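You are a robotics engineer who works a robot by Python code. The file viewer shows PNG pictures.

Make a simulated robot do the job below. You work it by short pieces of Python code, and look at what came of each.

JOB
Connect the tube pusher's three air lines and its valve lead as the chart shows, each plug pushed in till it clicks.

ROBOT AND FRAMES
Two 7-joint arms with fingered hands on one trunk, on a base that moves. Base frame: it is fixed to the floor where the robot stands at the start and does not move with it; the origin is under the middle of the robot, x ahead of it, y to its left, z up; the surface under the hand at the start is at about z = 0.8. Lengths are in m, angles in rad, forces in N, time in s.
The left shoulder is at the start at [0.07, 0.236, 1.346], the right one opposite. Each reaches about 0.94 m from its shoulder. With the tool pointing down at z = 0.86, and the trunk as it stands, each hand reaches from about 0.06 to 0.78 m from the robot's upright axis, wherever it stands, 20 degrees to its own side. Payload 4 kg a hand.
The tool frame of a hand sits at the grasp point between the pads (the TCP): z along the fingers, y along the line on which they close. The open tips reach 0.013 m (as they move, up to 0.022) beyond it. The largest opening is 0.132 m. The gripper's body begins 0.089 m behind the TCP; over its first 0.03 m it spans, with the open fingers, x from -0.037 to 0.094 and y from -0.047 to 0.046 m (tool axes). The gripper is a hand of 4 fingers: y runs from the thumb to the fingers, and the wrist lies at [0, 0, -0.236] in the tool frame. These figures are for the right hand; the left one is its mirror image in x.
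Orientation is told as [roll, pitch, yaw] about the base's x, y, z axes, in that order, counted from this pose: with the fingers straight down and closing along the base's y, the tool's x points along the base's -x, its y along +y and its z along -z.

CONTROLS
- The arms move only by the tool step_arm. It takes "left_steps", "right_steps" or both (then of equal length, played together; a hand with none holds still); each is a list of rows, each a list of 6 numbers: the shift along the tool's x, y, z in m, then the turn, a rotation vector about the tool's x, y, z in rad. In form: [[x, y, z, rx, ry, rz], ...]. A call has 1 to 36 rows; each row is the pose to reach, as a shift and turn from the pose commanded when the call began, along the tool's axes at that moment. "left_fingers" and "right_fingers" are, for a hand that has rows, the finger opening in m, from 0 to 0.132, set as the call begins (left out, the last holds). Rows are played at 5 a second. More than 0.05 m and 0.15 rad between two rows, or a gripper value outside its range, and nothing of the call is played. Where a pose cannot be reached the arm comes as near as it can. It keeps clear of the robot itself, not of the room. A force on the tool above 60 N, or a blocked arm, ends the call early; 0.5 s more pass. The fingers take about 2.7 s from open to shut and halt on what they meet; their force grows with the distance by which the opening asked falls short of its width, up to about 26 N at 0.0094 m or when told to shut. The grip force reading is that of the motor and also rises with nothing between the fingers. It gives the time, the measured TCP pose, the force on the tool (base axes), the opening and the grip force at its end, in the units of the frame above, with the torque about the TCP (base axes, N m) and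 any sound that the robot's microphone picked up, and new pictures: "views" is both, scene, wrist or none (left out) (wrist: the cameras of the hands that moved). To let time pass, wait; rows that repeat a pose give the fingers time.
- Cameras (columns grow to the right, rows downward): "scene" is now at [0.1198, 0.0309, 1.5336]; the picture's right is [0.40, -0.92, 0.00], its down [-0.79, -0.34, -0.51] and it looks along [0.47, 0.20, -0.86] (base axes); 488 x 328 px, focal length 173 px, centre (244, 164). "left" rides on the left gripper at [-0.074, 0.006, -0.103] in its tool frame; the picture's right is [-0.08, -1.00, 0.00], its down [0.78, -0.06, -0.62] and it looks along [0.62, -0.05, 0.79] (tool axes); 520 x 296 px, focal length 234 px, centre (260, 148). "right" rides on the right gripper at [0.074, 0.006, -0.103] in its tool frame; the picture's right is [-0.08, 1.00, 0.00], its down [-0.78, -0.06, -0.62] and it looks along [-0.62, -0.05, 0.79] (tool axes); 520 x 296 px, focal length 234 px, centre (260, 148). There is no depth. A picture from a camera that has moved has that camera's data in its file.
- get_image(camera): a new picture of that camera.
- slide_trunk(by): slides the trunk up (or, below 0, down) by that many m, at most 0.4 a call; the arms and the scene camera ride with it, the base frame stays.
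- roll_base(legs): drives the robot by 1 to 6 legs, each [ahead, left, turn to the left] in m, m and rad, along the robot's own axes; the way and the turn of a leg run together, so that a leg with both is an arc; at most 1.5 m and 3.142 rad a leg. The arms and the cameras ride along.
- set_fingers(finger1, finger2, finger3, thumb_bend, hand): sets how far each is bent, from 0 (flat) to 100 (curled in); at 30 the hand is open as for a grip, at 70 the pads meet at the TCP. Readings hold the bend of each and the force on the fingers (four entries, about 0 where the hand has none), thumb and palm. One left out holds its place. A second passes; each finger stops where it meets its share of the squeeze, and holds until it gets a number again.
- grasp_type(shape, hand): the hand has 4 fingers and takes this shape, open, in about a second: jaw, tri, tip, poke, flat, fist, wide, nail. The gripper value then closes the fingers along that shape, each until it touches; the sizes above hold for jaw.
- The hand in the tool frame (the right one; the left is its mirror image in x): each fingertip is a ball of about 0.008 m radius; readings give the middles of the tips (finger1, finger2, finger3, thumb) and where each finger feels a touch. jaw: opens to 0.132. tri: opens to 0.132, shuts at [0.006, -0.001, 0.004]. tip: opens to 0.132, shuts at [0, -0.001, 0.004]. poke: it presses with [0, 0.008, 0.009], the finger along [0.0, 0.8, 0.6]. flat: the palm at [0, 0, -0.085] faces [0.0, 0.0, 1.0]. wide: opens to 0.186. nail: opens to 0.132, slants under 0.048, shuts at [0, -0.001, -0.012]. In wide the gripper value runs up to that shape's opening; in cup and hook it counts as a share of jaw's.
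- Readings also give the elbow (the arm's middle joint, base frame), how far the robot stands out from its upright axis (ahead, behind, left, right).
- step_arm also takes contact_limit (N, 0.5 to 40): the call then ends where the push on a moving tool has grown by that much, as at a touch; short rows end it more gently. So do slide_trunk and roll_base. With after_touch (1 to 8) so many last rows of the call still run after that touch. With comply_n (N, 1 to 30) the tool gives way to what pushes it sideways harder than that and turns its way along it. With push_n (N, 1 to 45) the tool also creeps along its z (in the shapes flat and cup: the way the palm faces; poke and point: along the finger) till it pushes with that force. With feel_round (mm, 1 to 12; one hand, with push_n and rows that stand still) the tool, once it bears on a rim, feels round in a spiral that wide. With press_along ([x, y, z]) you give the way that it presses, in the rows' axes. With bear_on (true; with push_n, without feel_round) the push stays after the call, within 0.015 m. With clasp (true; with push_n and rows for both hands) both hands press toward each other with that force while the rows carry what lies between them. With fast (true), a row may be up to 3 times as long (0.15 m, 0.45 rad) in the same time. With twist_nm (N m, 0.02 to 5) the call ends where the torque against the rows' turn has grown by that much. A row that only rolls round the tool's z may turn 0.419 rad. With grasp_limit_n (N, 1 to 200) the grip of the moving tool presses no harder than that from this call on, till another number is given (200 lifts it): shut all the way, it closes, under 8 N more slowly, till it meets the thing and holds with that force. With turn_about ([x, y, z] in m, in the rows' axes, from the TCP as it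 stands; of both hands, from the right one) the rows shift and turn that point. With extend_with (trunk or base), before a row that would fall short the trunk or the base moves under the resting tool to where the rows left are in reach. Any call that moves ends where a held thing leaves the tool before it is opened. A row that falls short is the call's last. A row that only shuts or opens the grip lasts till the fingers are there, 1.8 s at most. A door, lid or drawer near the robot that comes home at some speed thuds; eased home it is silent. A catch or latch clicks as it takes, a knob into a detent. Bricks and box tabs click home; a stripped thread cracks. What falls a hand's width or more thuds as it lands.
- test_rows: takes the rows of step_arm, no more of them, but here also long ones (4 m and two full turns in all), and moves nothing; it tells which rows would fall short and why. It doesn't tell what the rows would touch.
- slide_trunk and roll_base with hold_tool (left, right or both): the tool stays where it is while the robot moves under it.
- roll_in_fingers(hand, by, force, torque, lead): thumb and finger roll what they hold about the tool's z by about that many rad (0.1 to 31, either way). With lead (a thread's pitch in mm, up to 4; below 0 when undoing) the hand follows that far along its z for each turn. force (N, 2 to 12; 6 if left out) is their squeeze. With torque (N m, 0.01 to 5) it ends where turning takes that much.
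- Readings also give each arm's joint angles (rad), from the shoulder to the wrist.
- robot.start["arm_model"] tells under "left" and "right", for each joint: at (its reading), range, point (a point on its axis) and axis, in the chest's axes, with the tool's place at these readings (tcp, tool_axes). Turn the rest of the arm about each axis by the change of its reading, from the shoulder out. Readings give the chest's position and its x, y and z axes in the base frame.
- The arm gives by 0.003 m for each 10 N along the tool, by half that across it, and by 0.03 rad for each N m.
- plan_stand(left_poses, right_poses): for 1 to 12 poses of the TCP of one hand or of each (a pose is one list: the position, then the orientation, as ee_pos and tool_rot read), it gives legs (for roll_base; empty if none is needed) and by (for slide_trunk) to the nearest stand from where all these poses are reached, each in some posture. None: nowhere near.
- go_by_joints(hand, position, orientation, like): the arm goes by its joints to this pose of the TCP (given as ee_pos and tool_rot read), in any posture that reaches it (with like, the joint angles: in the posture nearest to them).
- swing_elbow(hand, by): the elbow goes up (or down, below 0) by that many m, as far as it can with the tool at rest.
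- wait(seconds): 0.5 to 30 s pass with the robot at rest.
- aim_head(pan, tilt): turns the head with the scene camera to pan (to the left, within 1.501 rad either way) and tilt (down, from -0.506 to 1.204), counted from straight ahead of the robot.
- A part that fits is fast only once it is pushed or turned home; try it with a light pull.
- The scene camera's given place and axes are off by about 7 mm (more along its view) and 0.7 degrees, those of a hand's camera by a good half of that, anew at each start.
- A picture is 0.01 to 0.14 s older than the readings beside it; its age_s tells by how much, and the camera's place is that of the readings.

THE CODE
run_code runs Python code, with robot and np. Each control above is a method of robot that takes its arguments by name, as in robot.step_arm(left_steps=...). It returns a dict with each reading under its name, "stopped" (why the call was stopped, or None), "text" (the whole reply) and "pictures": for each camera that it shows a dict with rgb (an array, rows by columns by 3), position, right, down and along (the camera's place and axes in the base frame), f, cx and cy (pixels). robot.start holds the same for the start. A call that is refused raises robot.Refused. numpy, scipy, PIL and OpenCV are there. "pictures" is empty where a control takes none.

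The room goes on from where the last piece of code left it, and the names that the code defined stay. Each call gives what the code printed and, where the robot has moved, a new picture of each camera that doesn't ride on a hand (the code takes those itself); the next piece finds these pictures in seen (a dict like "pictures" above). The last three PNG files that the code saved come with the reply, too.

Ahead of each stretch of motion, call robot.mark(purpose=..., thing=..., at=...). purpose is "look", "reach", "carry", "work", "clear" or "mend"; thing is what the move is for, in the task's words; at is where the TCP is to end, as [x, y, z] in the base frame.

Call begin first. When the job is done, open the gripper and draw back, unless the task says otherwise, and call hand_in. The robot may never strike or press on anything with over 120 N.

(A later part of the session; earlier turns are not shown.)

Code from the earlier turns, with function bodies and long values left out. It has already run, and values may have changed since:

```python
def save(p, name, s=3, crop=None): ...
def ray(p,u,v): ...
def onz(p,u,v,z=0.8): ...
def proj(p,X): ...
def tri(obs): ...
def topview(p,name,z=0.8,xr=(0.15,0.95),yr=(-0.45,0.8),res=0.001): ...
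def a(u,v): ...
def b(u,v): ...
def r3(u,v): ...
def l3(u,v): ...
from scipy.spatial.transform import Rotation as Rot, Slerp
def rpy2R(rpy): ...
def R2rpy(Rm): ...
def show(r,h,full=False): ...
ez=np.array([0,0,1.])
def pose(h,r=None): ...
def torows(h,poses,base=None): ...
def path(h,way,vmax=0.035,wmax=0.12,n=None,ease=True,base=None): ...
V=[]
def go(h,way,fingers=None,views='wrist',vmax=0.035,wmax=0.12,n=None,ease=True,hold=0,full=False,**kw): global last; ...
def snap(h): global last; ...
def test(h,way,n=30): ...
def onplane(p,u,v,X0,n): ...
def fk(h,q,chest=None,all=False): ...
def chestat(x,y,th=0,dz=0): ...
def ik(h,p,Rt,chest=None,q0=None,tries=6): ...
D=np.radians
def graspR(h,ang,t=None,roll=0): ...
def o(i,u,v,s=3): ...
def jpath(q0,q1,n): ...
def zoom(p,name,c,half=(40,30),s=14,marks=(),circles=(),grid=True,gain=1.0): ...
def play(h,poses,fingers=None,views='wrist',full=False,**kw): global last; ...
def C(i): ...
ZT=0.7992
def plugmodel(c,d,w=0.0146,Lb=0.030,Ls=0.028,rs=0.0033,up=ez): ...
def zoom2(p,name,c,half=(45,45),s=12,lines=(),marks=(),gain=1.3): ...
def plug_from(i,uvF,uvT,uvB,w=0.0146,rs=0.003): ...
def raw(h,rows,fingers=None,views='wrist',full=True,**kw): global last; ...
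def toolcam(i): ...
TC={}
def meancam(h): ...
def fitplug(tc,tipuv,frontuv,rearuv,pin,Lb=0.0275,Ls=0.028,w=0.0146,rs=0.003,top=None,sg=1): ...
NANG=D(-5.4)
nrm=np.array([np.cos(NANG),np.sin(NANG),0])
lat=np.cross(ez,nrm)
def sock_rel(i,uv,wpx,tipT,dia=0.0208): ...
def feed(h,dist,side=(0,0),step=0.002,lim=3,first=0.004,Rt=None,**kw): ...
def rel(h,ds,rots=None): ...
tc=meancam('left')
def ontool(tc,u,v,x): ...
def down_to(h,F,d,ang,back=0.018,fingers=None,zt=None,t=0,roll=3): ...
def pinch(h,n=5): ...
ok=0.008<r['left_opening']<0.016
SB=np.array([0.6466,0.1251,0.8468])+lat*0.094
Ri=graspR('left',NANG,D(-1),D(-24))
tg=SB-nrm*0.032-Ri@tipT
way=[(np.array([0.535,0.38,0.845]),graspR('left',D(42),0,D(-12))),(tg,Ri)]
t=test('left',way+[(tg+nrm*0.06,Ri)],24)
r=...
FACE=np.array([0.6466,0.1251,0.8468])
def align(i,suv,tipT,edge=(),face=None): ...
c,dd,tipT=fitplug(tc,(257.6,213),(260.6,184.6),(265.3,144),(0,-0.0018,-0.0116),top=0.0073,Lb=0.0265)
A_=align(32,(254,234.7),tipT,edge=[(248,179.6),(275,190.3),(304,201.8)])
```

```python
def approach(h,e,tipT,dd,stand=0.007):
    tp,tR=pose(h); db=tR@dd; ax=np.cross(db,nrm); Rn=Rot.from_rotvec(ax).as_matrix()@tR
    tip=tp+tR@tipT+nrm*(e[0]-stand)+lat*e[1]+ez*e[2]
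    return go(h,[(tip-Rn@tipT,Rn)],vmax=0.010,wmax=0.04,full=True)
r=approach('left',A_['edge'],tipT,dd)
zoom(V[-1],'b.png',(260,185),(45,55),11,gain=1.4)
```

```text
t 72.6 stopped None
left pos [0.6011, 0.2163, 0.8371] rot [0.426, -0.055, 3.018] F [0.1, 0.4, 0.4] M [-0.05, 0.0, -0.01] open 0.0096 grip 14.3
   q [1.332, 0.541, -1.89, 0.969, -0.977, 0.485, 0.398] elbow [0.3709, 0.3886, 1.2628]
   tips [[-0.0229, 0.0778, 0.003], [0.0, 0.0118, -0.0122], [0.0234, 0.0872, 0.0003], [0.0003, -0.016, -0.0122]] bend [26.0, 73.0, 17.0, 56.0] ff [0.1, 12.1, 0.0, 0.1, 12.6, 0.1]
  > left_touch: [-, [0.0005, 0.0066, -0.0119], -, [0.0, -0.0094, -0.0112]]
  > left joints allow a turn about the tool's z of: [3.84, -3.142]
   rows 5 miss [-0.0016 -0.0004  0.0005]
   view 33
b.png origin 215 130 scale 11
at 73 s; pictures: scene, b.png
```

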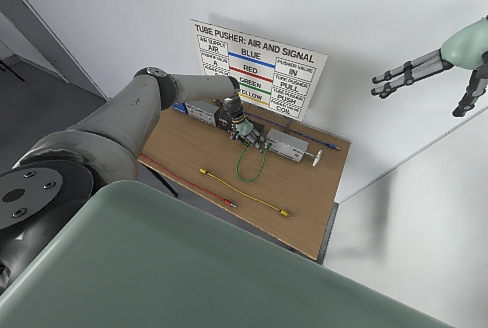

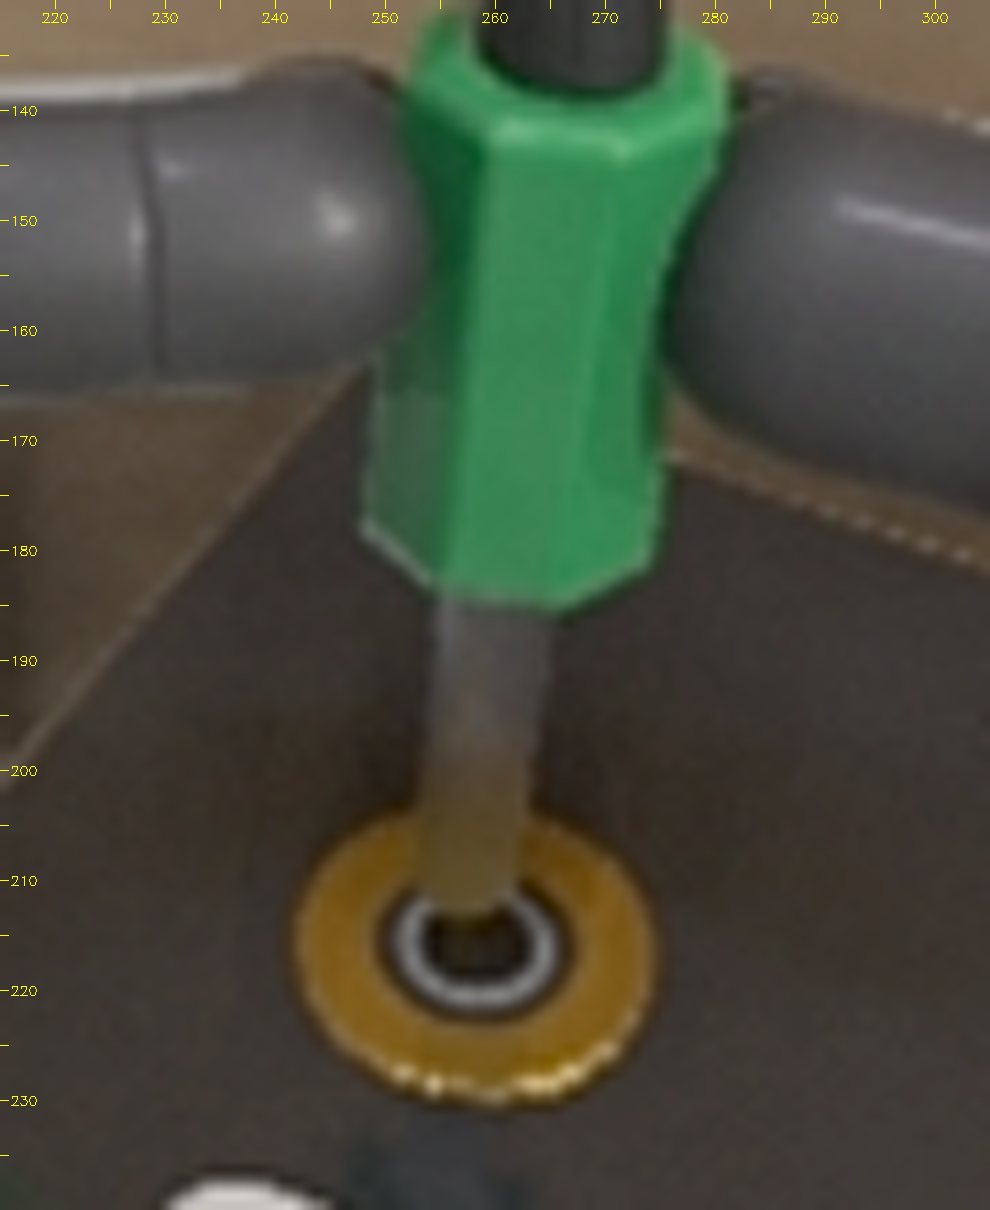

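```python
c,dd,tipT=fitplug(tc,(257.2,213.2),(260.3,184.8),(265.2,144),(0,-0.0014,-0.0116),top=0.0073,Lb=0.0265)
A_=align(33,(258.4,215.8),tipT,edge=[(278,172.2),(290,176.8),(304,182.2)])
e=(A_['edge']+A_['plane']+A_['height'])/3; print(e)
robot.mark(purpose='work',thing='push green plug into PUSHER VALVE B',at=list(map(float,SB-nrm*0.036-ez*0.006)))
r=feed('left',e[0]+0.005,(e[1],e[2]),lim=4)
zoom(V[-1],'b.png',(260,185),(45,45),11,gain=1.4)
```

```text
front [ 0.0172 -0.0008 -0.0127] pitch up 3.8 yaw -0.1 tip [ 0.0451 -0.0008 -0.0146] res [-0.3 -0.   0.7  0.1 -0.4 -0.1  0.3  0. ]
edge offs [-0.0013 -0.0008 -0.0002]
plane [0.6553 0.2173 0.8456] ahead,left,up [ 0.0079  0.0006 -0.002 ]
height [0.6538 0.2178 0.8468] ahead,left,up [ 0.0064  0.001  -0.0007]
edge [0.6545 0.2175 0.8462] ahead,left,up [ 0.0071  0.0008 -0.0014]
[ 0.0071  0.0008 -0.0014]
t 74.9 stopped stopped in row 7 (left hand): the force on the tool changed by as much as was asked; the commanded pose now lies on the row's line, as far along as the tool got
left pos [0.6112, 0.2161, 0.8357] rot [0.426, -0.055, 3.018] F [-2.5, 0.0, 1.3] M [-0.02, -0.03, -0.01] open 0.0096 grip 14.0
   q [1.332, 0.494, -1.911, 0.881, -0.983, 0.529, 0.372] elbow [0.3777, 0.3747, 1.2566]
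   tips [[-0.0229, 0.0778, 0.003], [0.0006, 0.011, -0.0109], [0.0234, 0.0872, 0.0003], [0.0003, -0.016, -0.0122]] bend [26.0, 73.0, 17.0, 90.0] ff [0.0, 12.9, 0.0, 0.0, 12.8, 0.1]
  > left_touch: [-, [0.0012, 0.0062, -0.0113], -, [-0.0004, -0.0093, -0.0132]]
  > left joints allow a turn about the tool's z of: [3.84, -3.142]
  > stopped in row 7 (left hand): the force on the tool changed by as much as was asked; the commanded pose now lies on the row's line, as far along as the tool got
   rows 7 miss [-0.0021  0.0001 -0.    ]
   view 34
   went 0.01007399750515481 F along -2.4889049115077 sound None
b.png origin 215 140 scale 11
at 75 s; pictures: scene, b.png
```

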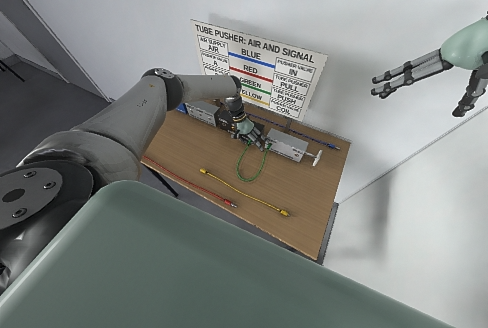

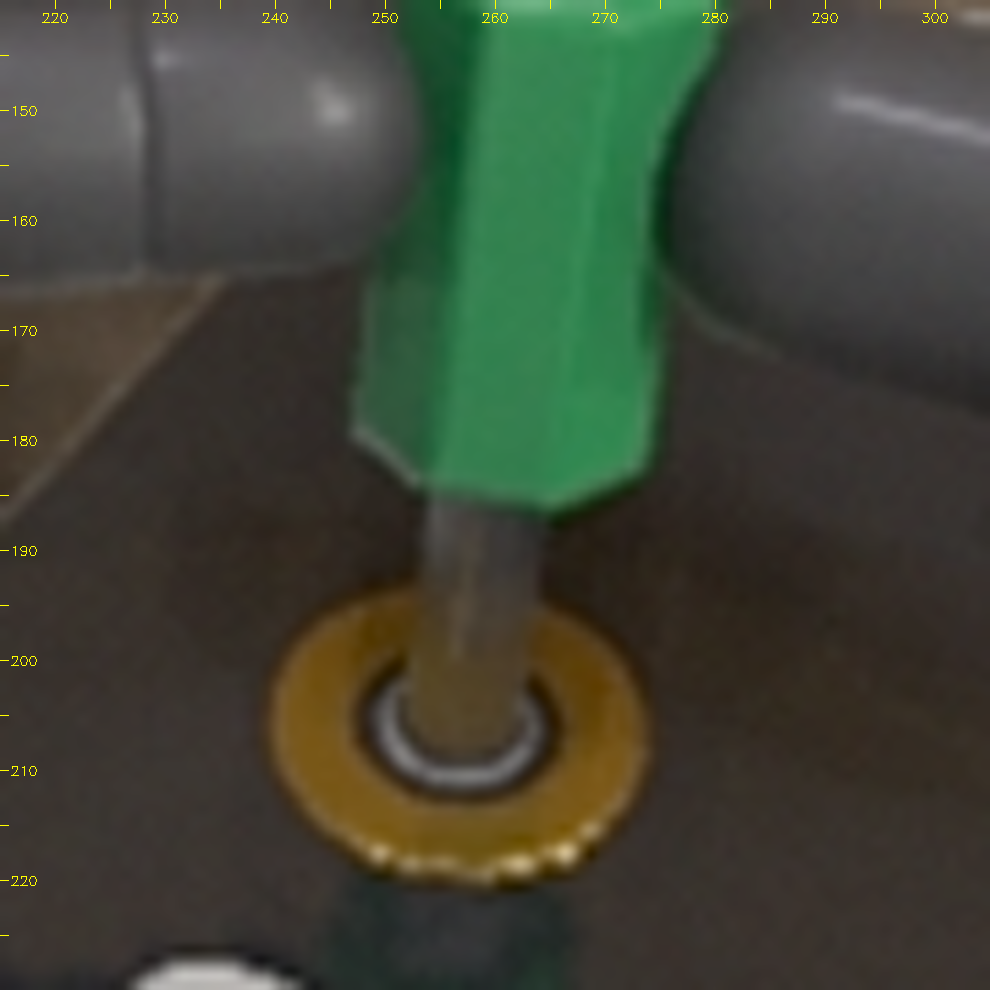

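```python
r=raw('left',rel('left',[(x,0,0.0008) for x in (0.003,0.006,0.009,0.012,0.0135)]),fingers=0.0,grasp_limit_n=18)
zoom(V[-1],'b.png',(260,175),(45,45),11,gain=1.4)
```

```text
t 76.4 stopped None
left pos [0.6223, 0.2174, 0.8363] rot [0.425, -0.055, 3.01] F [-13.5, 3.5, 3.4] M [-0.14, -0.38, -0.26] open 0.0085 grip 17.9
   q [1.333, 0.438, -1.944, 0.782, -0.986, 0.588, 0.342] elbow [0.3838, 0.3583, 1.2553]
   tips [[-0.0229, 0.0778, 0.003], [0.0002, 0.0101, -0.0121], [0.0234, 0.0872, 0.0003], [0.0003, -0.0145, -0.0147]] bend [26.0, 74.0, 17.0, 91.0] ff [0.0, 15.3, 5.3, 0.0, 15.8, 0.1]
  > left_touch: [-, [0.0002, 0.0068, -0.0121], [0.0294, 0.0762, -0.0201], [-0.0003, -0.0076, -0.0124]]
  > left joints allow a turn about the tool's z of: [3.84, -3.142]
   view 35
b.png origin 215 130 scale 11
at 76 s; pictures: scene, b.png
```

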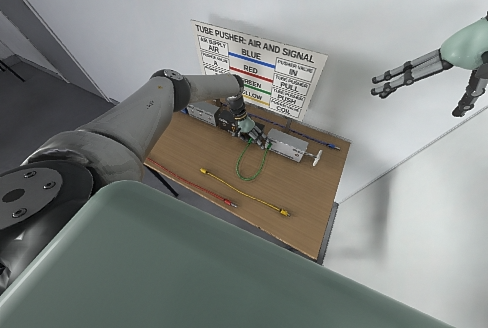

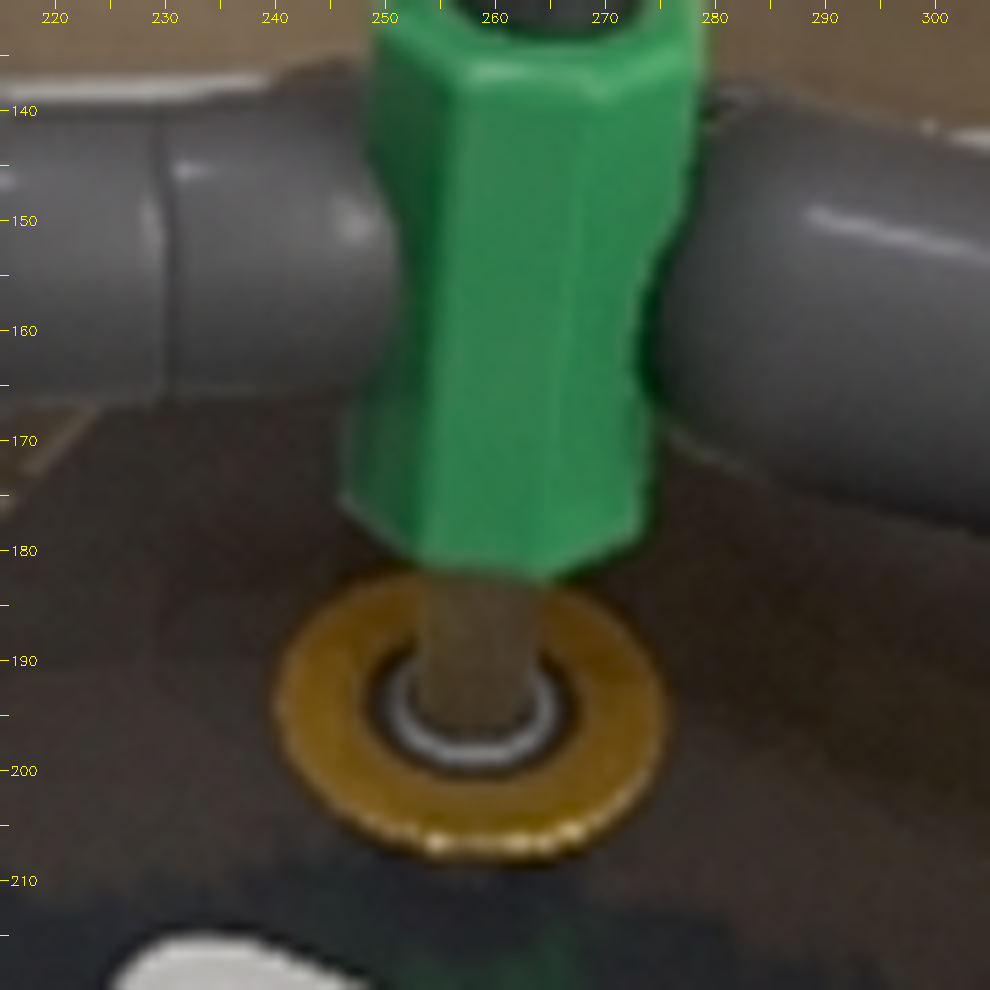

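```python
def shiftback(h,unload,dist,dz=0.0,side=0.0,up=0.0,rv=(0,0,0),fingers=0.022):
    tp,tR=pose(h); rows=[]
    for u,s in ((0.6,0),(1,0),(1,0.15),(1,0.5),(1,0.85),(1,1)):
        rows.append(np.r_[tR.T@(-nrm*(unload*u+dist*s)+(lat*side+ez*up)*u)+np.array([0,0,dz*s]),np.array(rv)*s])
    return raw(h,rows,fingers=fingers)
r=shiftback('left',0.007,0.021,dz=-0.003,side=0.0005,up=0.0008,rv=(0,D(7),0))
zoom(V[-1],'b.png',(262,170),(55,48),11,gain=1.4)
```

```text
t 78.0 stopped None
left pos [0.5996, 0.219, 0.8403] rot [0.418, 0.056, 3.064] F [-0.3, -0.2, -0.4] M [0.02, -0.01, 0.04] open 0.0237 grip 0.0
   q [1.297, 0.689, -1.798, 1.199, -0.885, 0.295, 0.461] elbow [0.3463, 0.4358, 1.2612]
   tips [[-0.0231, 0.1018, -0.0118], [0.0001, 0.0201, -0.0104], [0.0231, 0.0997, -0.0098], [-0.0004, -0.0205, -0.0123]] bend [2.0, 69.0, 3.0, 53.0] ff [0.0, 0.0, 0.0, 0.0, 0.0, 0.1]
  > left joints allow a turn about the tool's z of: [3.84, -2.967]
   view 36
b.png origin 207 122 scale 11
at 78 s; pictures: scene, b.png
```

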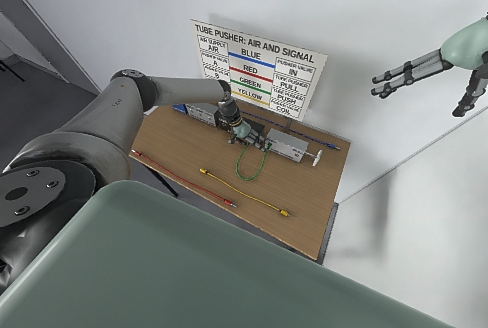

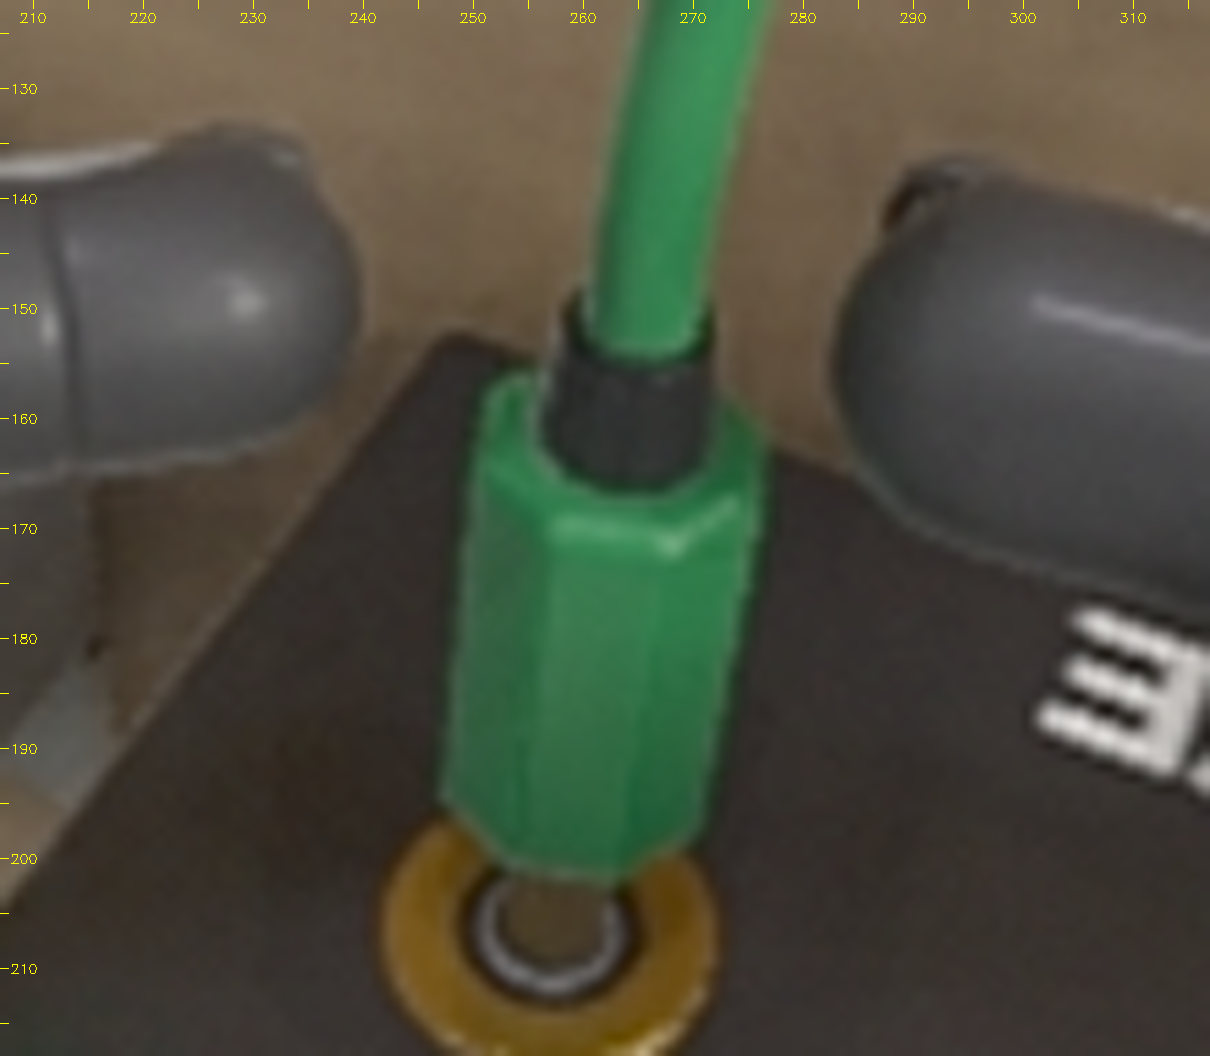

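```python
r=raw('left',rel('left',[(0.002,0.0003,0),(0.002,0.0003,0),(0.002,0.0003,0)]),fingers=0.0,grasp_limit_n=26)
zoom(V[-1],'a.png',(262,170),(55,48),8,gain=1.4)
def pushhome(h,dist,up=0.0,side=0.0):
    xs=list(np.arange(0.004,dist-0.006,0.004))+list(np.arange(dist-0.006,dist+1e-6,0.002))
    r=raw(h,rel(h,[(x,side*x/dist,up*x/dist) for x in xs])); print('heard',r.get('heard'),'F along',np.array(r[h+'_wrist_force'])@nrm); return r
r=pushhome('left',0.028,up=0.001)
zoom(V[-1],'b.png',(262,170),(55,48),10,gain=1.4)
```

```text
t 79.1 stopped None
left pos [0.6, 0.2208, 0.8416] rot [0.418, 0.056, 3.064] F [-0.3, -0.4, 0.8] M [0.03, -0.06, 0.02] open 0.0028 grip 13.5
   q [1.297, 0.684, -1.799, 1.189, -0.887, 0.3, 0.457] elbow [0.3464, 0.4313, 1.26]
   tips [[-0.0231, 0.1018, -0.0118], [0.0005, 0.0095, -0.0102], [0.0226, 0.103, -0.0115], [-0.0001, -0.0134, -0.011]] bend [2.0, 74.0, 1.0, 59.0] ff [0.0, 1.8, 0.0, 0.1, 1.9, 0.1]
  > left_touch: [-, [0.001, 0.0035, -0.0086], -, [0.001, -0.0046, -0.0091]]
  > left joints allow a turn about the tool's z of: [3.84, -2.967]
   view 37
a.png origin 207 122 scale 8
t 81.1 stopped None
left pos [0.6068, 0.2194, 0.8389] rot [0.421, 0.038, 3.067] F [-41.5, 3.6, 8.7] M [0.03, -0.3, 0.23] open 0.0014 grip 26.4
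   q [1.295, 0.614, -1.812, 1.065, -0.911, 0.363, 0.426] elbow [0.3561, 0.4107, 1.2532]
   tips [[-0.0234, 0.0768, 0.0034], [-0.0003, 0.0083, -0.0117], [0.023, 0.0789, 0.0031], [-0.0002, -0.0123, -0.0131]] bend [27.0, 75.0, 25.0, 90.0] ff [0.1, 25.4, 0.1, 0.0, 33.4, 0.1]
  > left_touch: [-, [0.0011, 0.0033, -0.0098], -, [0.0028, -0.0048, -0.0091]]
  > left joints allow a turn about the tool's z of: [3.84, -3.142]
   view 38
heard None F along -41.65461145897447
b.png origin 207 122 scale 10
at 81 s; pictures: scene, a.png, b.png
```

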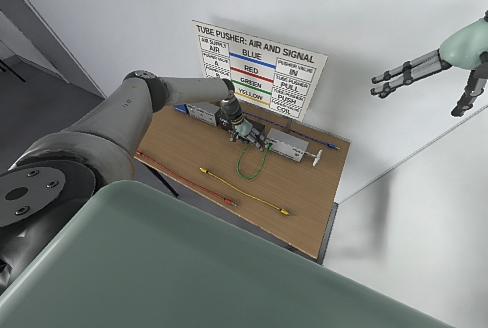

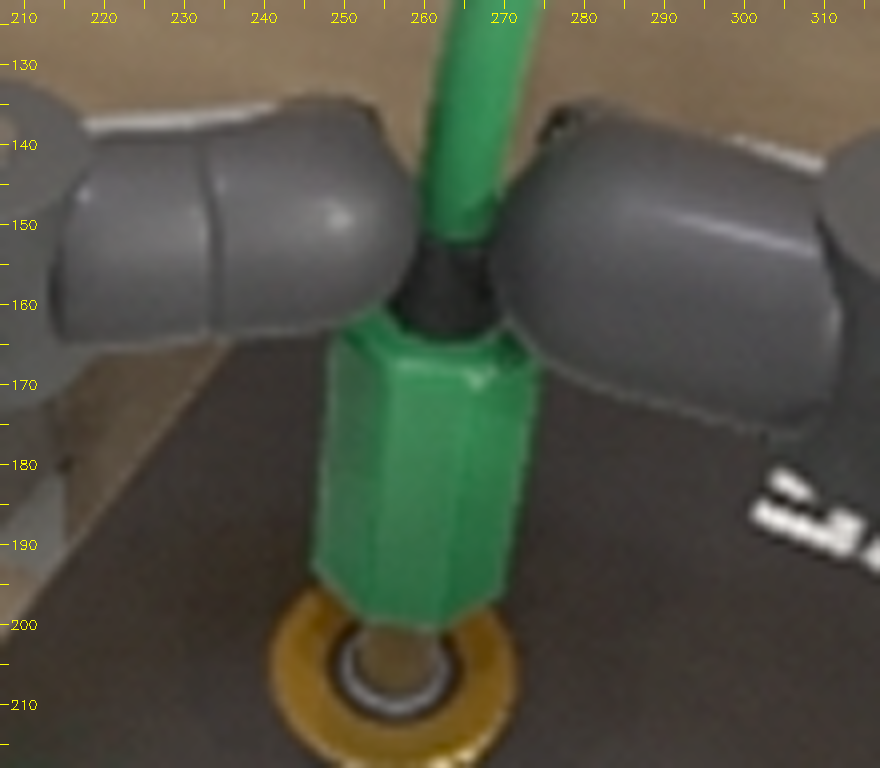

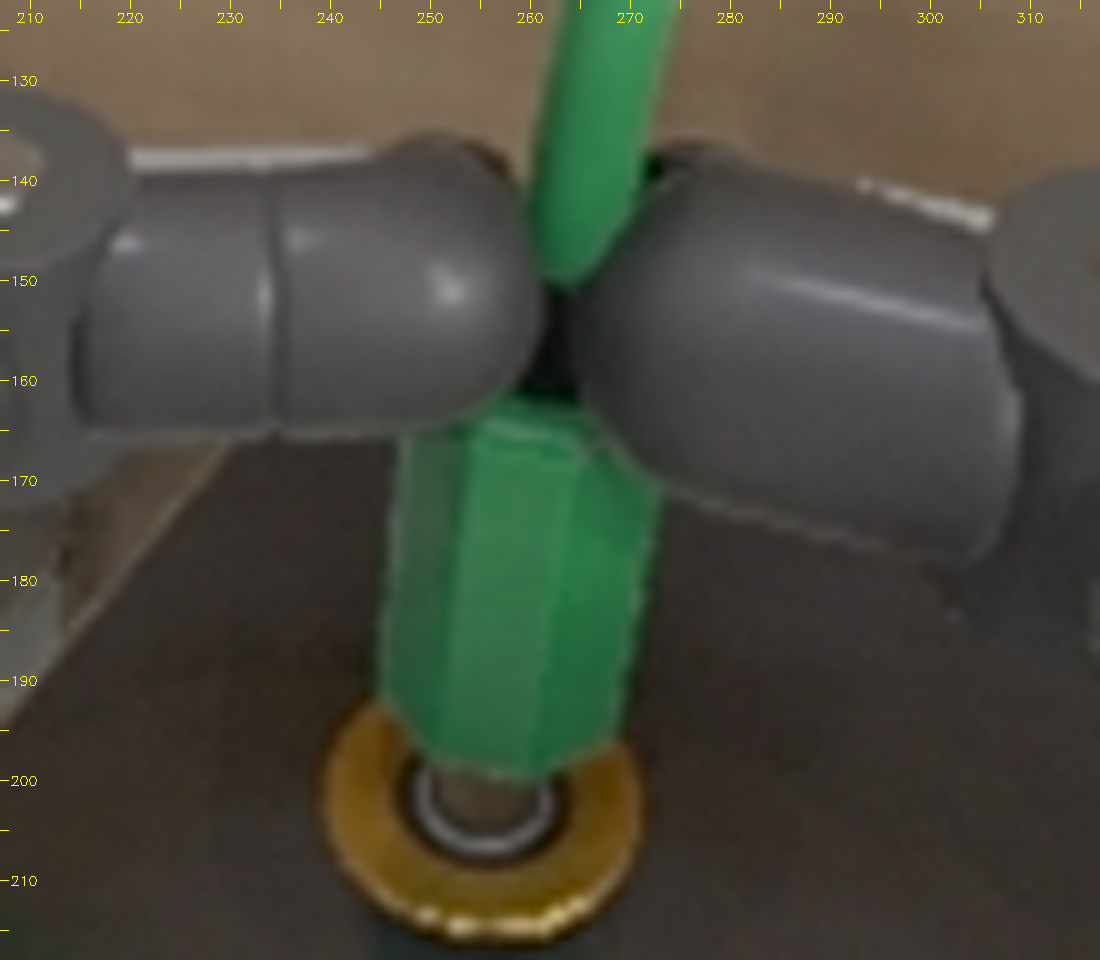

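```python
r=raw('left',rel('left',[(-0.001,0,0.001),(-0.001,0,0.002),(0.0,0,0.003)])); print(r.get('heard'))
zoom(V[-1],'b.png',(262,170),(55,48),10,gain=1.4)
```

```text
t 82.1 stopped None
left pos [0.6185, 0.2177, 0.8411] rot [0.421, 0.048, 3.065] F [-20.2, 0.2, 2.7] M [-0.02, -0.22, 0.09] open 0.0011 grip 25.9
   q [1.302, 0.606, -1.812, 1.047, -0.908, 0.368, 0.422] elbow [0.3615, 0.4091, 1.2563]
   tips [[-0.0229, 0.078, 0.0045], [-0.0003, 0.0072, -0.0107], [0.0231, 0.0772, 0.0037], [-0.0002, -0.0123, -0.0131]] bend [27.0, 75.0, 26.0, 90.0] ff [0.0, 19.9, 0.0, 0.1, 20.9, 0.1]
  > left_touch: [-, [0.0012, 0.0032, -0.011], -, [0.0008, -0.0048, -0.0106]]
  > left joints allow a turn about the tool's z of: [3.84, -2.967]
  > heard: snap
   view 39
snap
b.png origin 207 122 scale 10
at 82 s; pictures: scene, b.png
```

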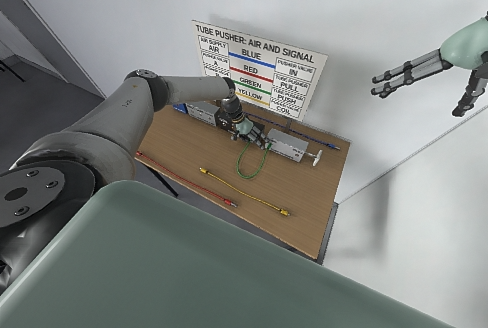

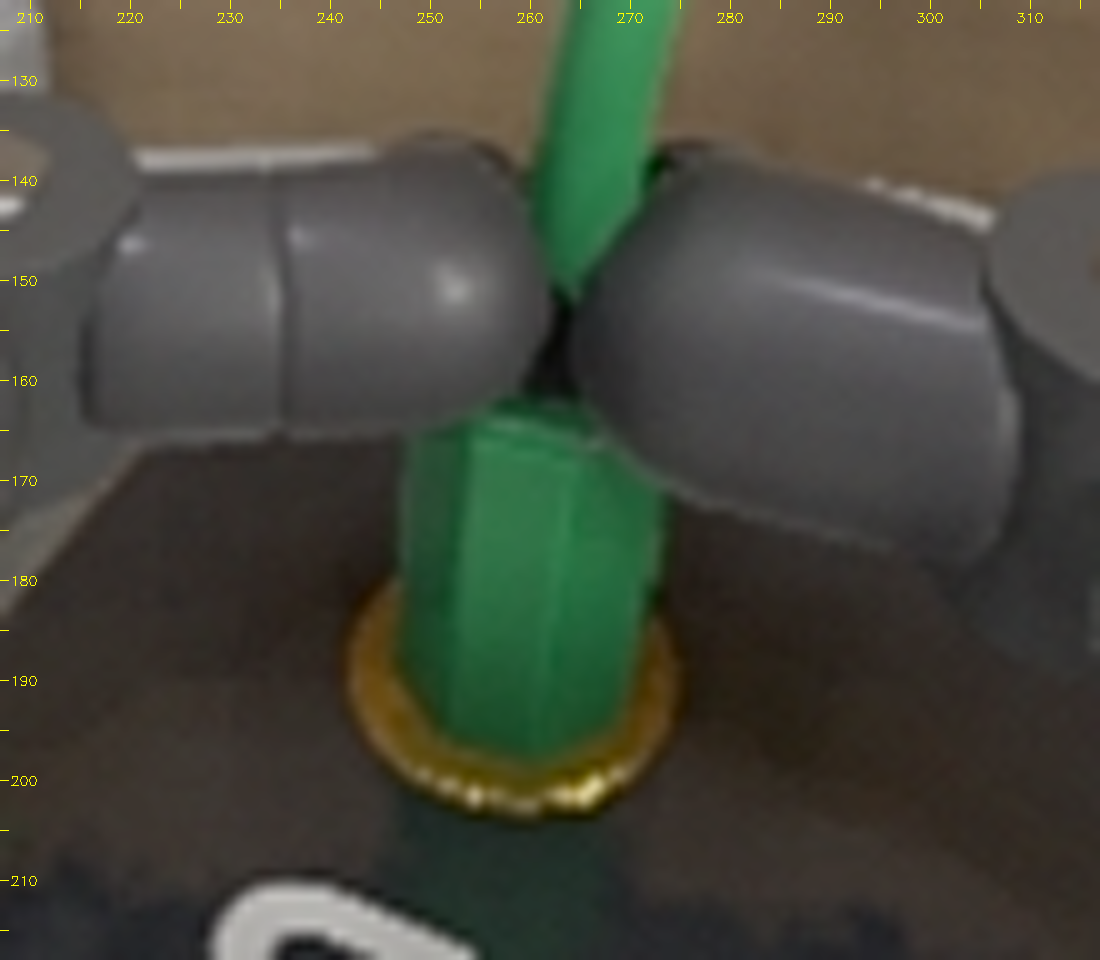

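```python
def pulltest(h,unload,down=0.003):
    r=raw(h,rel(h,[(-(unload+0.004)*s,0,-down*s) for s in (0.35,0.7,0.9,1)])); print('pull',np.array(r[h+'_wrist_force'])@nrm,'heard',r.get('heard')); return r
r=pulltest('left',0.0105)
zoom(V[-1],'b.png',(262,170),(55,48),8,gain=1.4)
if np.array(r['left_wrist_force'])@nrm>4:
    robot.mark(purpose='clear',thing='green plug in B',at=[0.60,0.235,0.88])
    r=raw('left',rel('left',[(0.002,0,0),(0.004,0,0),(0.004,0,0)]),fingers=0.03,views='none',full=False)
    G=np.array([0.364,-0.048,0.81]); ang=D(-96); d=np.array([np.cos(ang),np.sin(ang),0])
    robot.mark(purpose='reach',thing='yellow valve lead, right plug',at=[0.364,-0.045,0.80])
    p0,R_=pose('left')
    way=[(p0-R_[:,2]*0.04-nrm*0.012,R_),(np.array([0.49,0.12,0.915]),graspR('left',D(-45),0,D(-10))),(np.r_[(G-d*0.012)[:2],0.848],graspR('left',ang,0,D(-3)))]
    t=test('left',way+[(np.r_[G[:2],0.796],graspR('left',ang,0,D(-3)))],28)
    if 'every row' in t['text']:
        r=go('left',way,fingers=0.034,vmax=0.035,wmax=0.12,full=True); save(V[-1],'a.png',3)
```

```text
t 83.0 stopped None
left pos [0.617, 0.2178, 0.8418] rot [0.424, 0.06, 3.067] F [3.5, 0.0, 2.6] M [0.01, 0.01, 0.02] open 0.0007 grip 26.1
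   q [1.299, 0.642, -1.796, 1.107, -0.895, 0.335, 0.433] elbow [0.3542, 0.4175, 1.2588]
   tips [[-0.0229, 0.078, 0.0045], [-0.0003, 0.0072, -0.0107], [0.0231, 0.0772, 0.0037], [-0.0002, -0.0123, -0.0131]] bend [27.0, 75.0, 26.0, 90.0] ff [0.0, 15.4, 0.1, 0.0, 17.0, 0.0]
  > left_touch: [-, [0.0002, 0.0013, -0.0111], -, [0.0009, -0.0053, -0.0102]]
  > left joints allow a turn about the tool's z of: [3.84, -2.967]
   view 40
pull 3.4844668761107798 heard None
b.png origin 207 122 scale 8
at 83 s; pictures: scene, b.png
```

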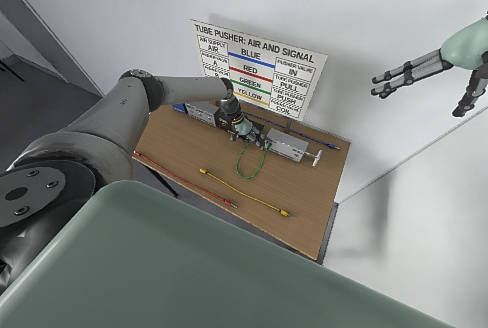

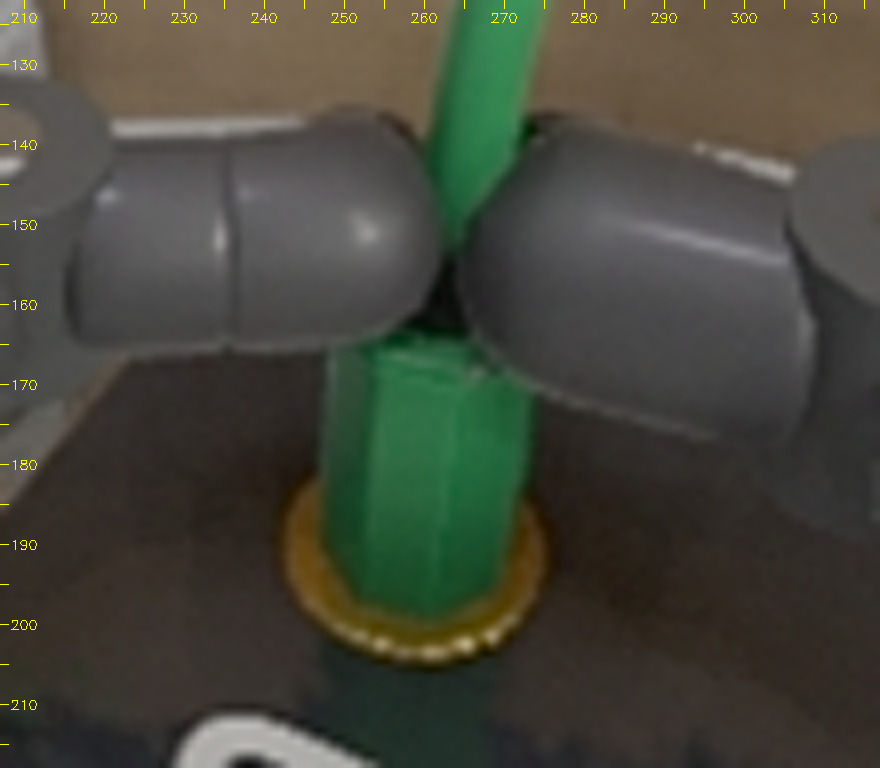

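```python
robot.mark(purpose='clear',thing='green plug in B',at=[0.60,0.235,0.88])
r=raw('left',rel('left',[(0.001,0,0.0005),(0.002,0,0.001),(0.002,0,0.001)]),fingers=0.03,views='none',full=False)
G=np.array([0.364,-0.048,0.81]); ang=D(-96); d=np.array([np.cos(ang),np.sin(ang),0])
robot.mark(purpose='reach',thing='yellow valve lead, right plug',at=[0.364,-0.045,0.80])
p0,R_=pose('left')
way=[(p0-R_[:,2]*0.04-nrm*0.012,R_),(np.array([0.49,0.12,0.915]),graspR('left',D(-45),0,D(-10))),(np.r_[(G-d*0.012)[:2],0.848],graspR('left',ang,0,D(-3)))]
t=test('left',way+[(np.r_[G[:2],0.796],graspR('left',ang,0,D(-3)))],28)
if 'every row' in t['text']:
    r=go('left',way,fingers=0.034,vmax=0.035,wmax=0.12,full=True); save(V[-1],'a.png',3)
    zoom(V[-1],'b.png',(262,135),(50,55),10,gain=1.3)
```

```text
t 84.0 stopped None
left pos [0.615, 0.2178, 0.8409] rot [0.423, 0.057, 3.064] F [0.1, -1.0, -0.1] M [0.01, 0.0, -0.02] open 0.0279 grip 0.1
   q [1.299, 0.639, -1.798, 1.101, -0.899, 0.34, 0.431] elbow [0.3517, 0.4176, 1.2589]
  > left joints allow a turn about the tool's z of: [3.84, -2.967]
every row is in reach
left fingertips at the last pose, as now bent (base frame): [[0.268, -0.015, 0.814], [0.343, -0.046, 0.809], [0.264, -0.061, 0.814], [0.391, -0.051, 0.808]]
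t 88.6 stopped None
left pos [0.3657, -0.0362, 0.8509] rot [0.059, -0.001, 1.469] F [0.3, 0.8, -0.4] M [0.0, -0.04, 0.02] open 0.0324 grip 0.1
   q [1.433, 0.028, -2.009, 1.73, -1.154, -0.148, 0.016] elbow [0.4153, 0.2175, 1.2824]
   tips [[-0.0221, 0.1023, -0.0122], [0.0009, 0.0254, -0.01], [0.0225, 0.1028, -0.0116], [-0.0001, -0.027, -0.0131]] bend [1.0, 64.0, 1.0, 46.0] ff [0.0, 0.0, 0.0, 0.1, 0.0, 0.1]
  > left joints allow a turn about the tool's z of: [3.316, -3.142]
   rows 17 miss [ 0.0004 -0.0001  0.0029]
   view 41
b.png origin 212 80 scale 10
at 89 s; pictures: scene, a.png, b.png
```

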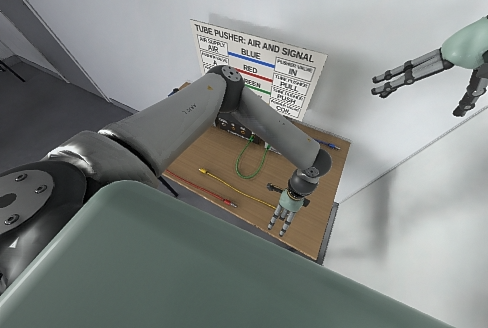

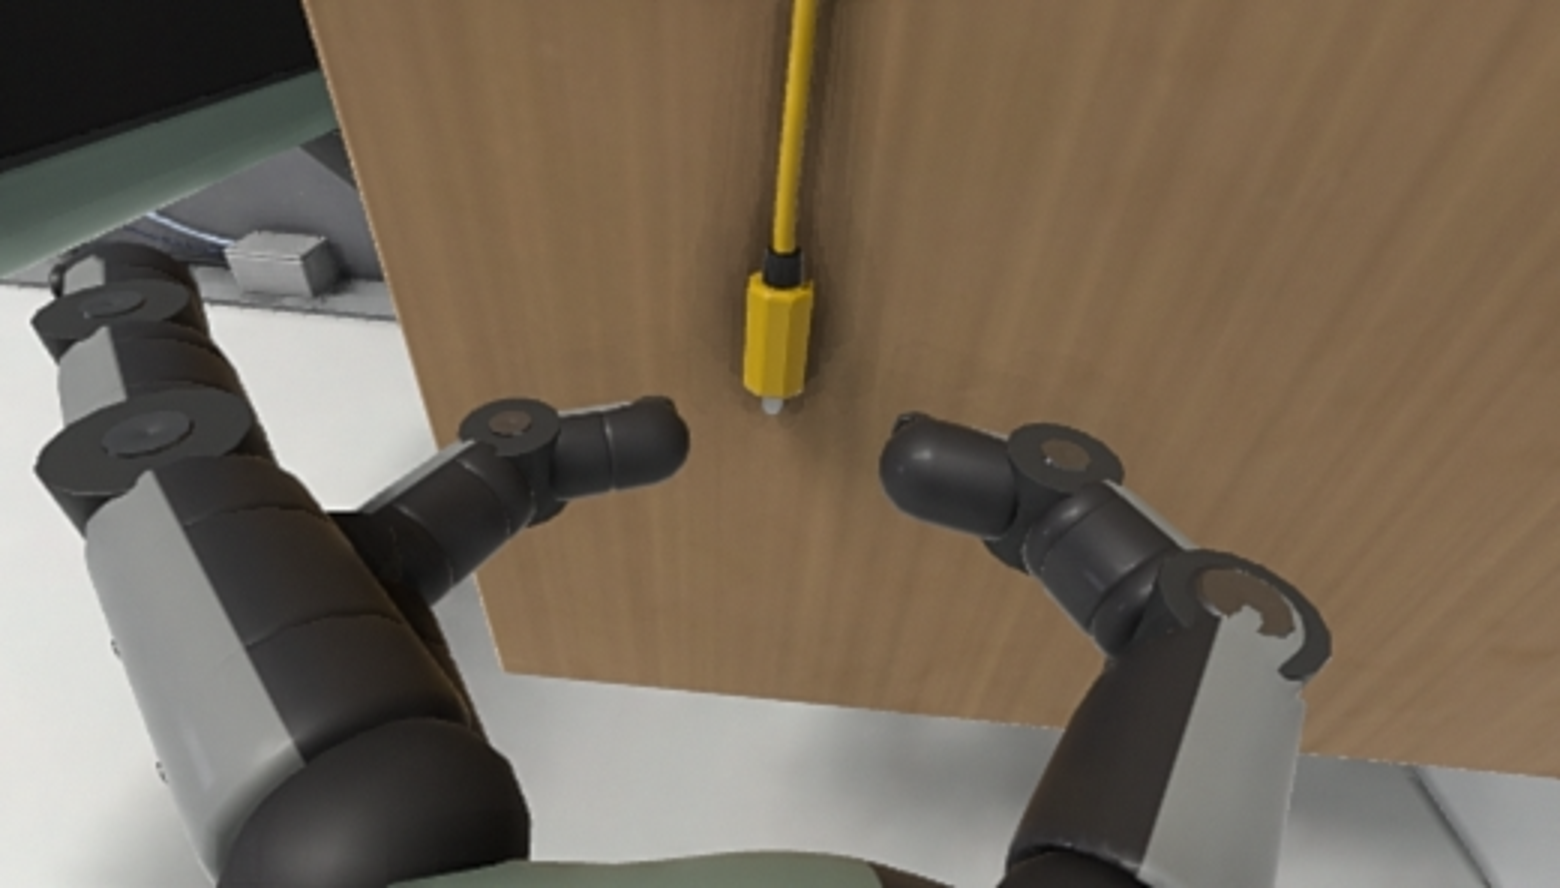

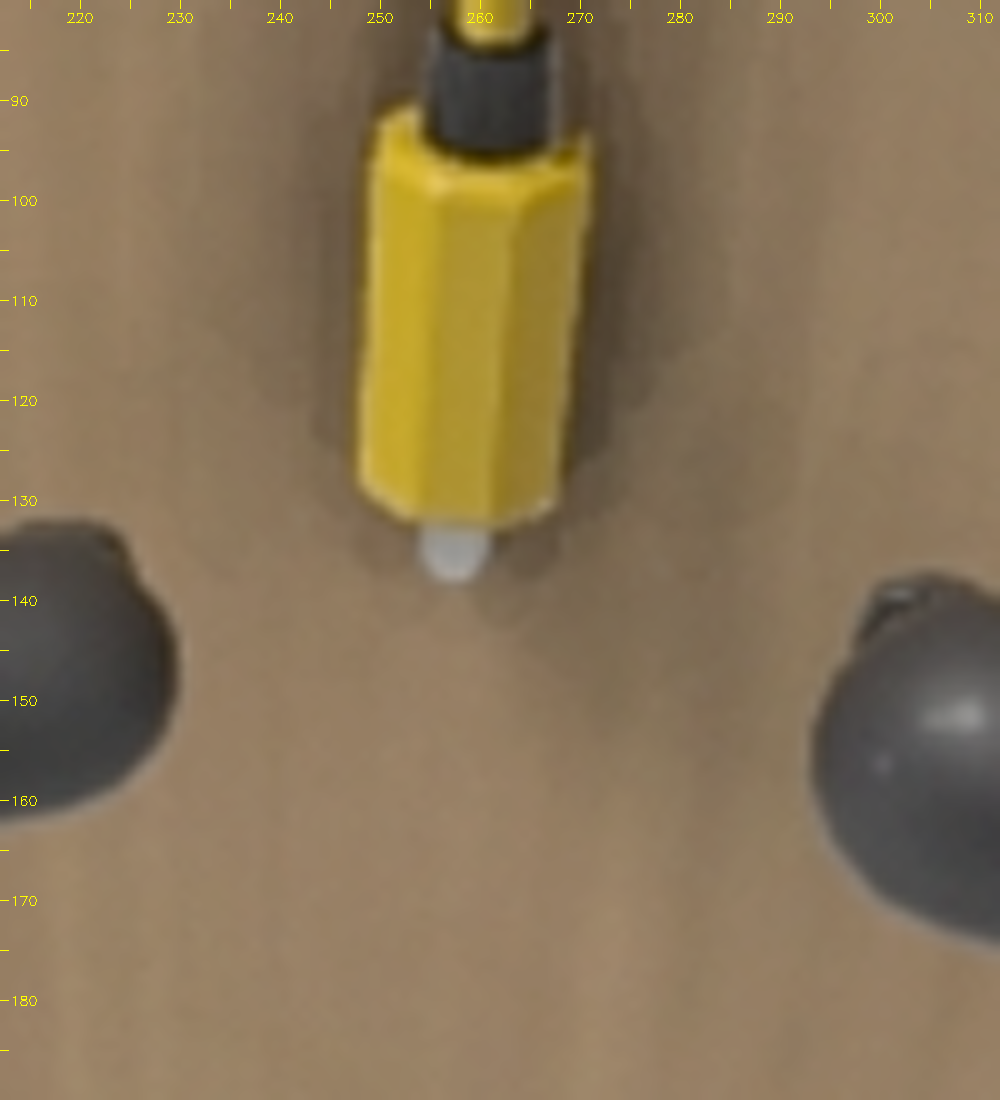

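```python
F,d,ang=plug_from(41,(257.7,132.4),(257.3,138.3),(260.0,100.5))
r=down_to('left',F,d,ang,back=0.020,fingers=0.027)
zoom2(C(len(V)-1),'a.png',(262,165),(60,50),10,lines=plugmodel(F-ez*0.0073,d,Lb=0.028,rs=0.0027,Ls=0.008))
```

```text
front [ 0.3607 -0.0556  0.8138] ang -95.30125845116838 body 0.02596255239366348 stem 0.008457382567776417
t 92.0 stopped stopped in row 15 (left hand): the force on the tool changed by as much as was asked; the commanded pose now lies on the row's line, as far along as the tool got
left pos [0.3617, -0.0348, 0.7982] rot [0.047, -0.001, 1.479] F [0.5, -0.2, -0.1] M [-0.01, 0.02, 0.0] open 0.0273 grip 0.1
   q [1.346, 0.0, -2.089, 1.627, -1.066, -0.208, -0.042] elbow [0.4053, 0.2115, 1.2484]
   tips [[-0.0231, 0.1027, -0.012], [0.0006, 0.0218, -0.0105], [0.0228, 0.0977, -0.0078], [-0.0003, -0.0232, -0.0133]] bend [1.0, 67.0, 4.0, 51.0] ff [0.0, 0.1, 0.0, 0.0, 0.8, 0.1]
  > left_touch: [-, -, -, [0.0001, -0.0232, -0.0036]]
  > left joints allow a turn about the tool's z of: [3.142, -3.142]
  > stopped in row 15 (left hand): the force on the tool changed by as much as was asked; the commanded pose now lies on the row's line, as far along as the tool got
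   rows 18 miss [0.0017 0.0006 0.01  ]
   view 42
a.png origin 202 115 scale 10
at 92 s; pictures: scene, a.png
```

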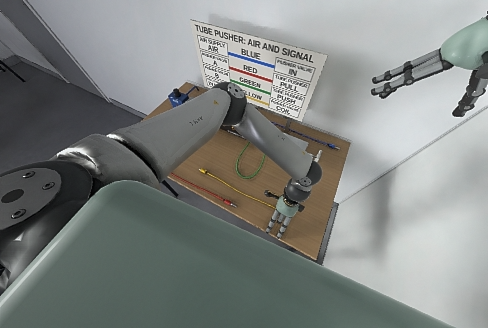

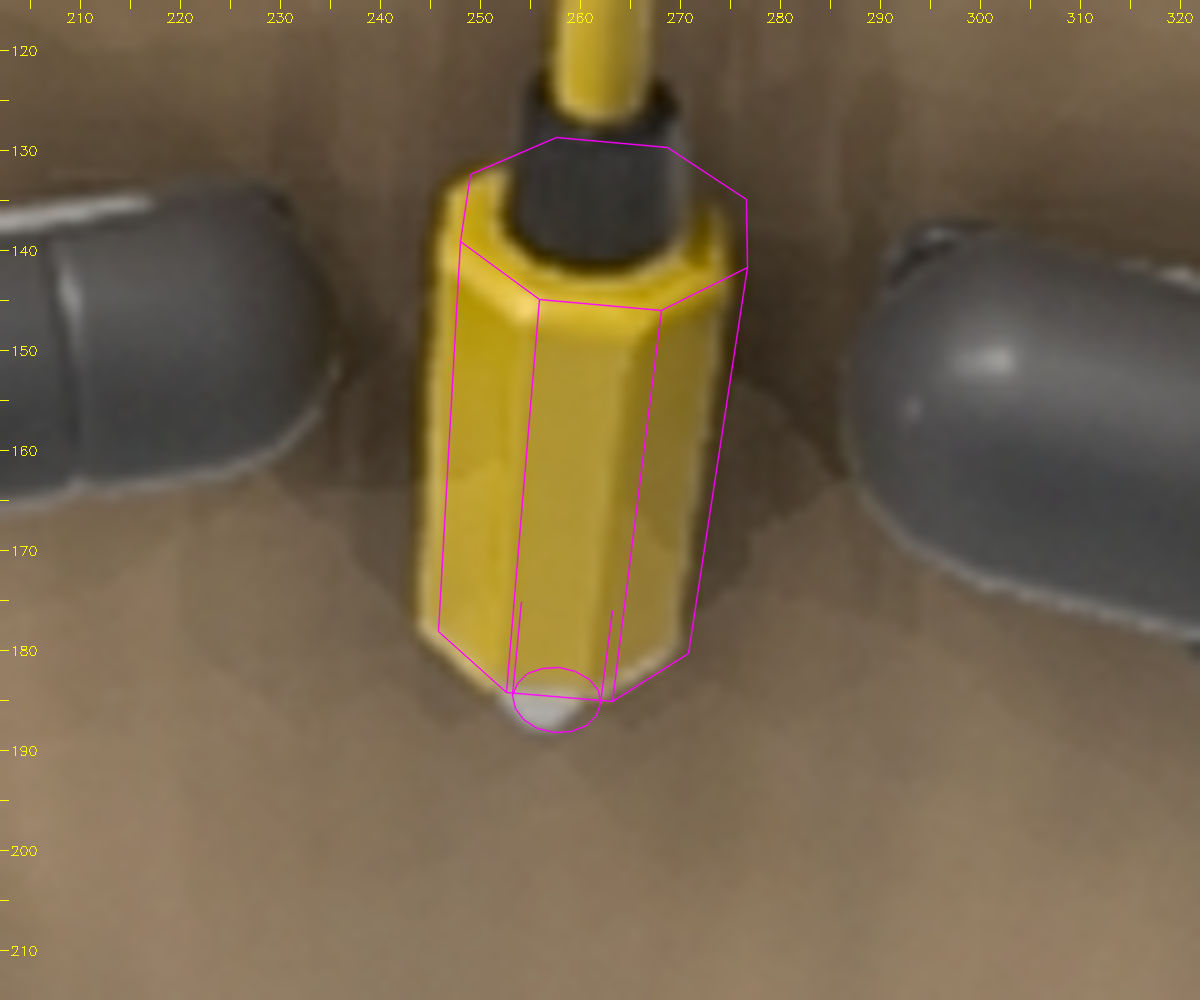

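```python
r=raw('left',[[0]*6]*5,fingers=0.006,push_n=3,grasp_limit_n=5)
zoom(V[-1],'b.png',(262,165),(60,50),8,gain=1.3)
```

```text
t 94.4 stopped None
left pos [0.3623, -0.0348, 0.7971] rot [0.056, 0.001, 1.479] F [-0.9, 1.0, 4.3] M [0.09, 0.3, 0.03] open 0.0121 grip 4.6
   q [1.344, -0.002, -2.087, 1.62, -1.066, -0.199, -0.047] elbow [0.4051, 0.2091, 1.2515]
   tips [[-0.023, 0.0909, -0.0033], [0.0003, 0.0124, -0.0115], [0.0235, 0.0932, -0.0039], [0.0002, -0.0161, -0.0126]] bend [13.0, 73.0, 10.0, 55.0] ff [2.9, 3.5, 0.7, 0.0, 3.7, 0.1]
  > left_touch: [[-0.0232, 0.0904, 0.0029], [-0.0005, 0.0067, -0.0111], [0.0227, 0.0932, 0.0035], [0.0009, -0.0081, -0.0124]]
  > left joints allow a turn about the tool's z of: [3.142, -3.142]
   view 43
b.png origin 202 115 scale 8
at 94 s; pictures: scene, b.png
```

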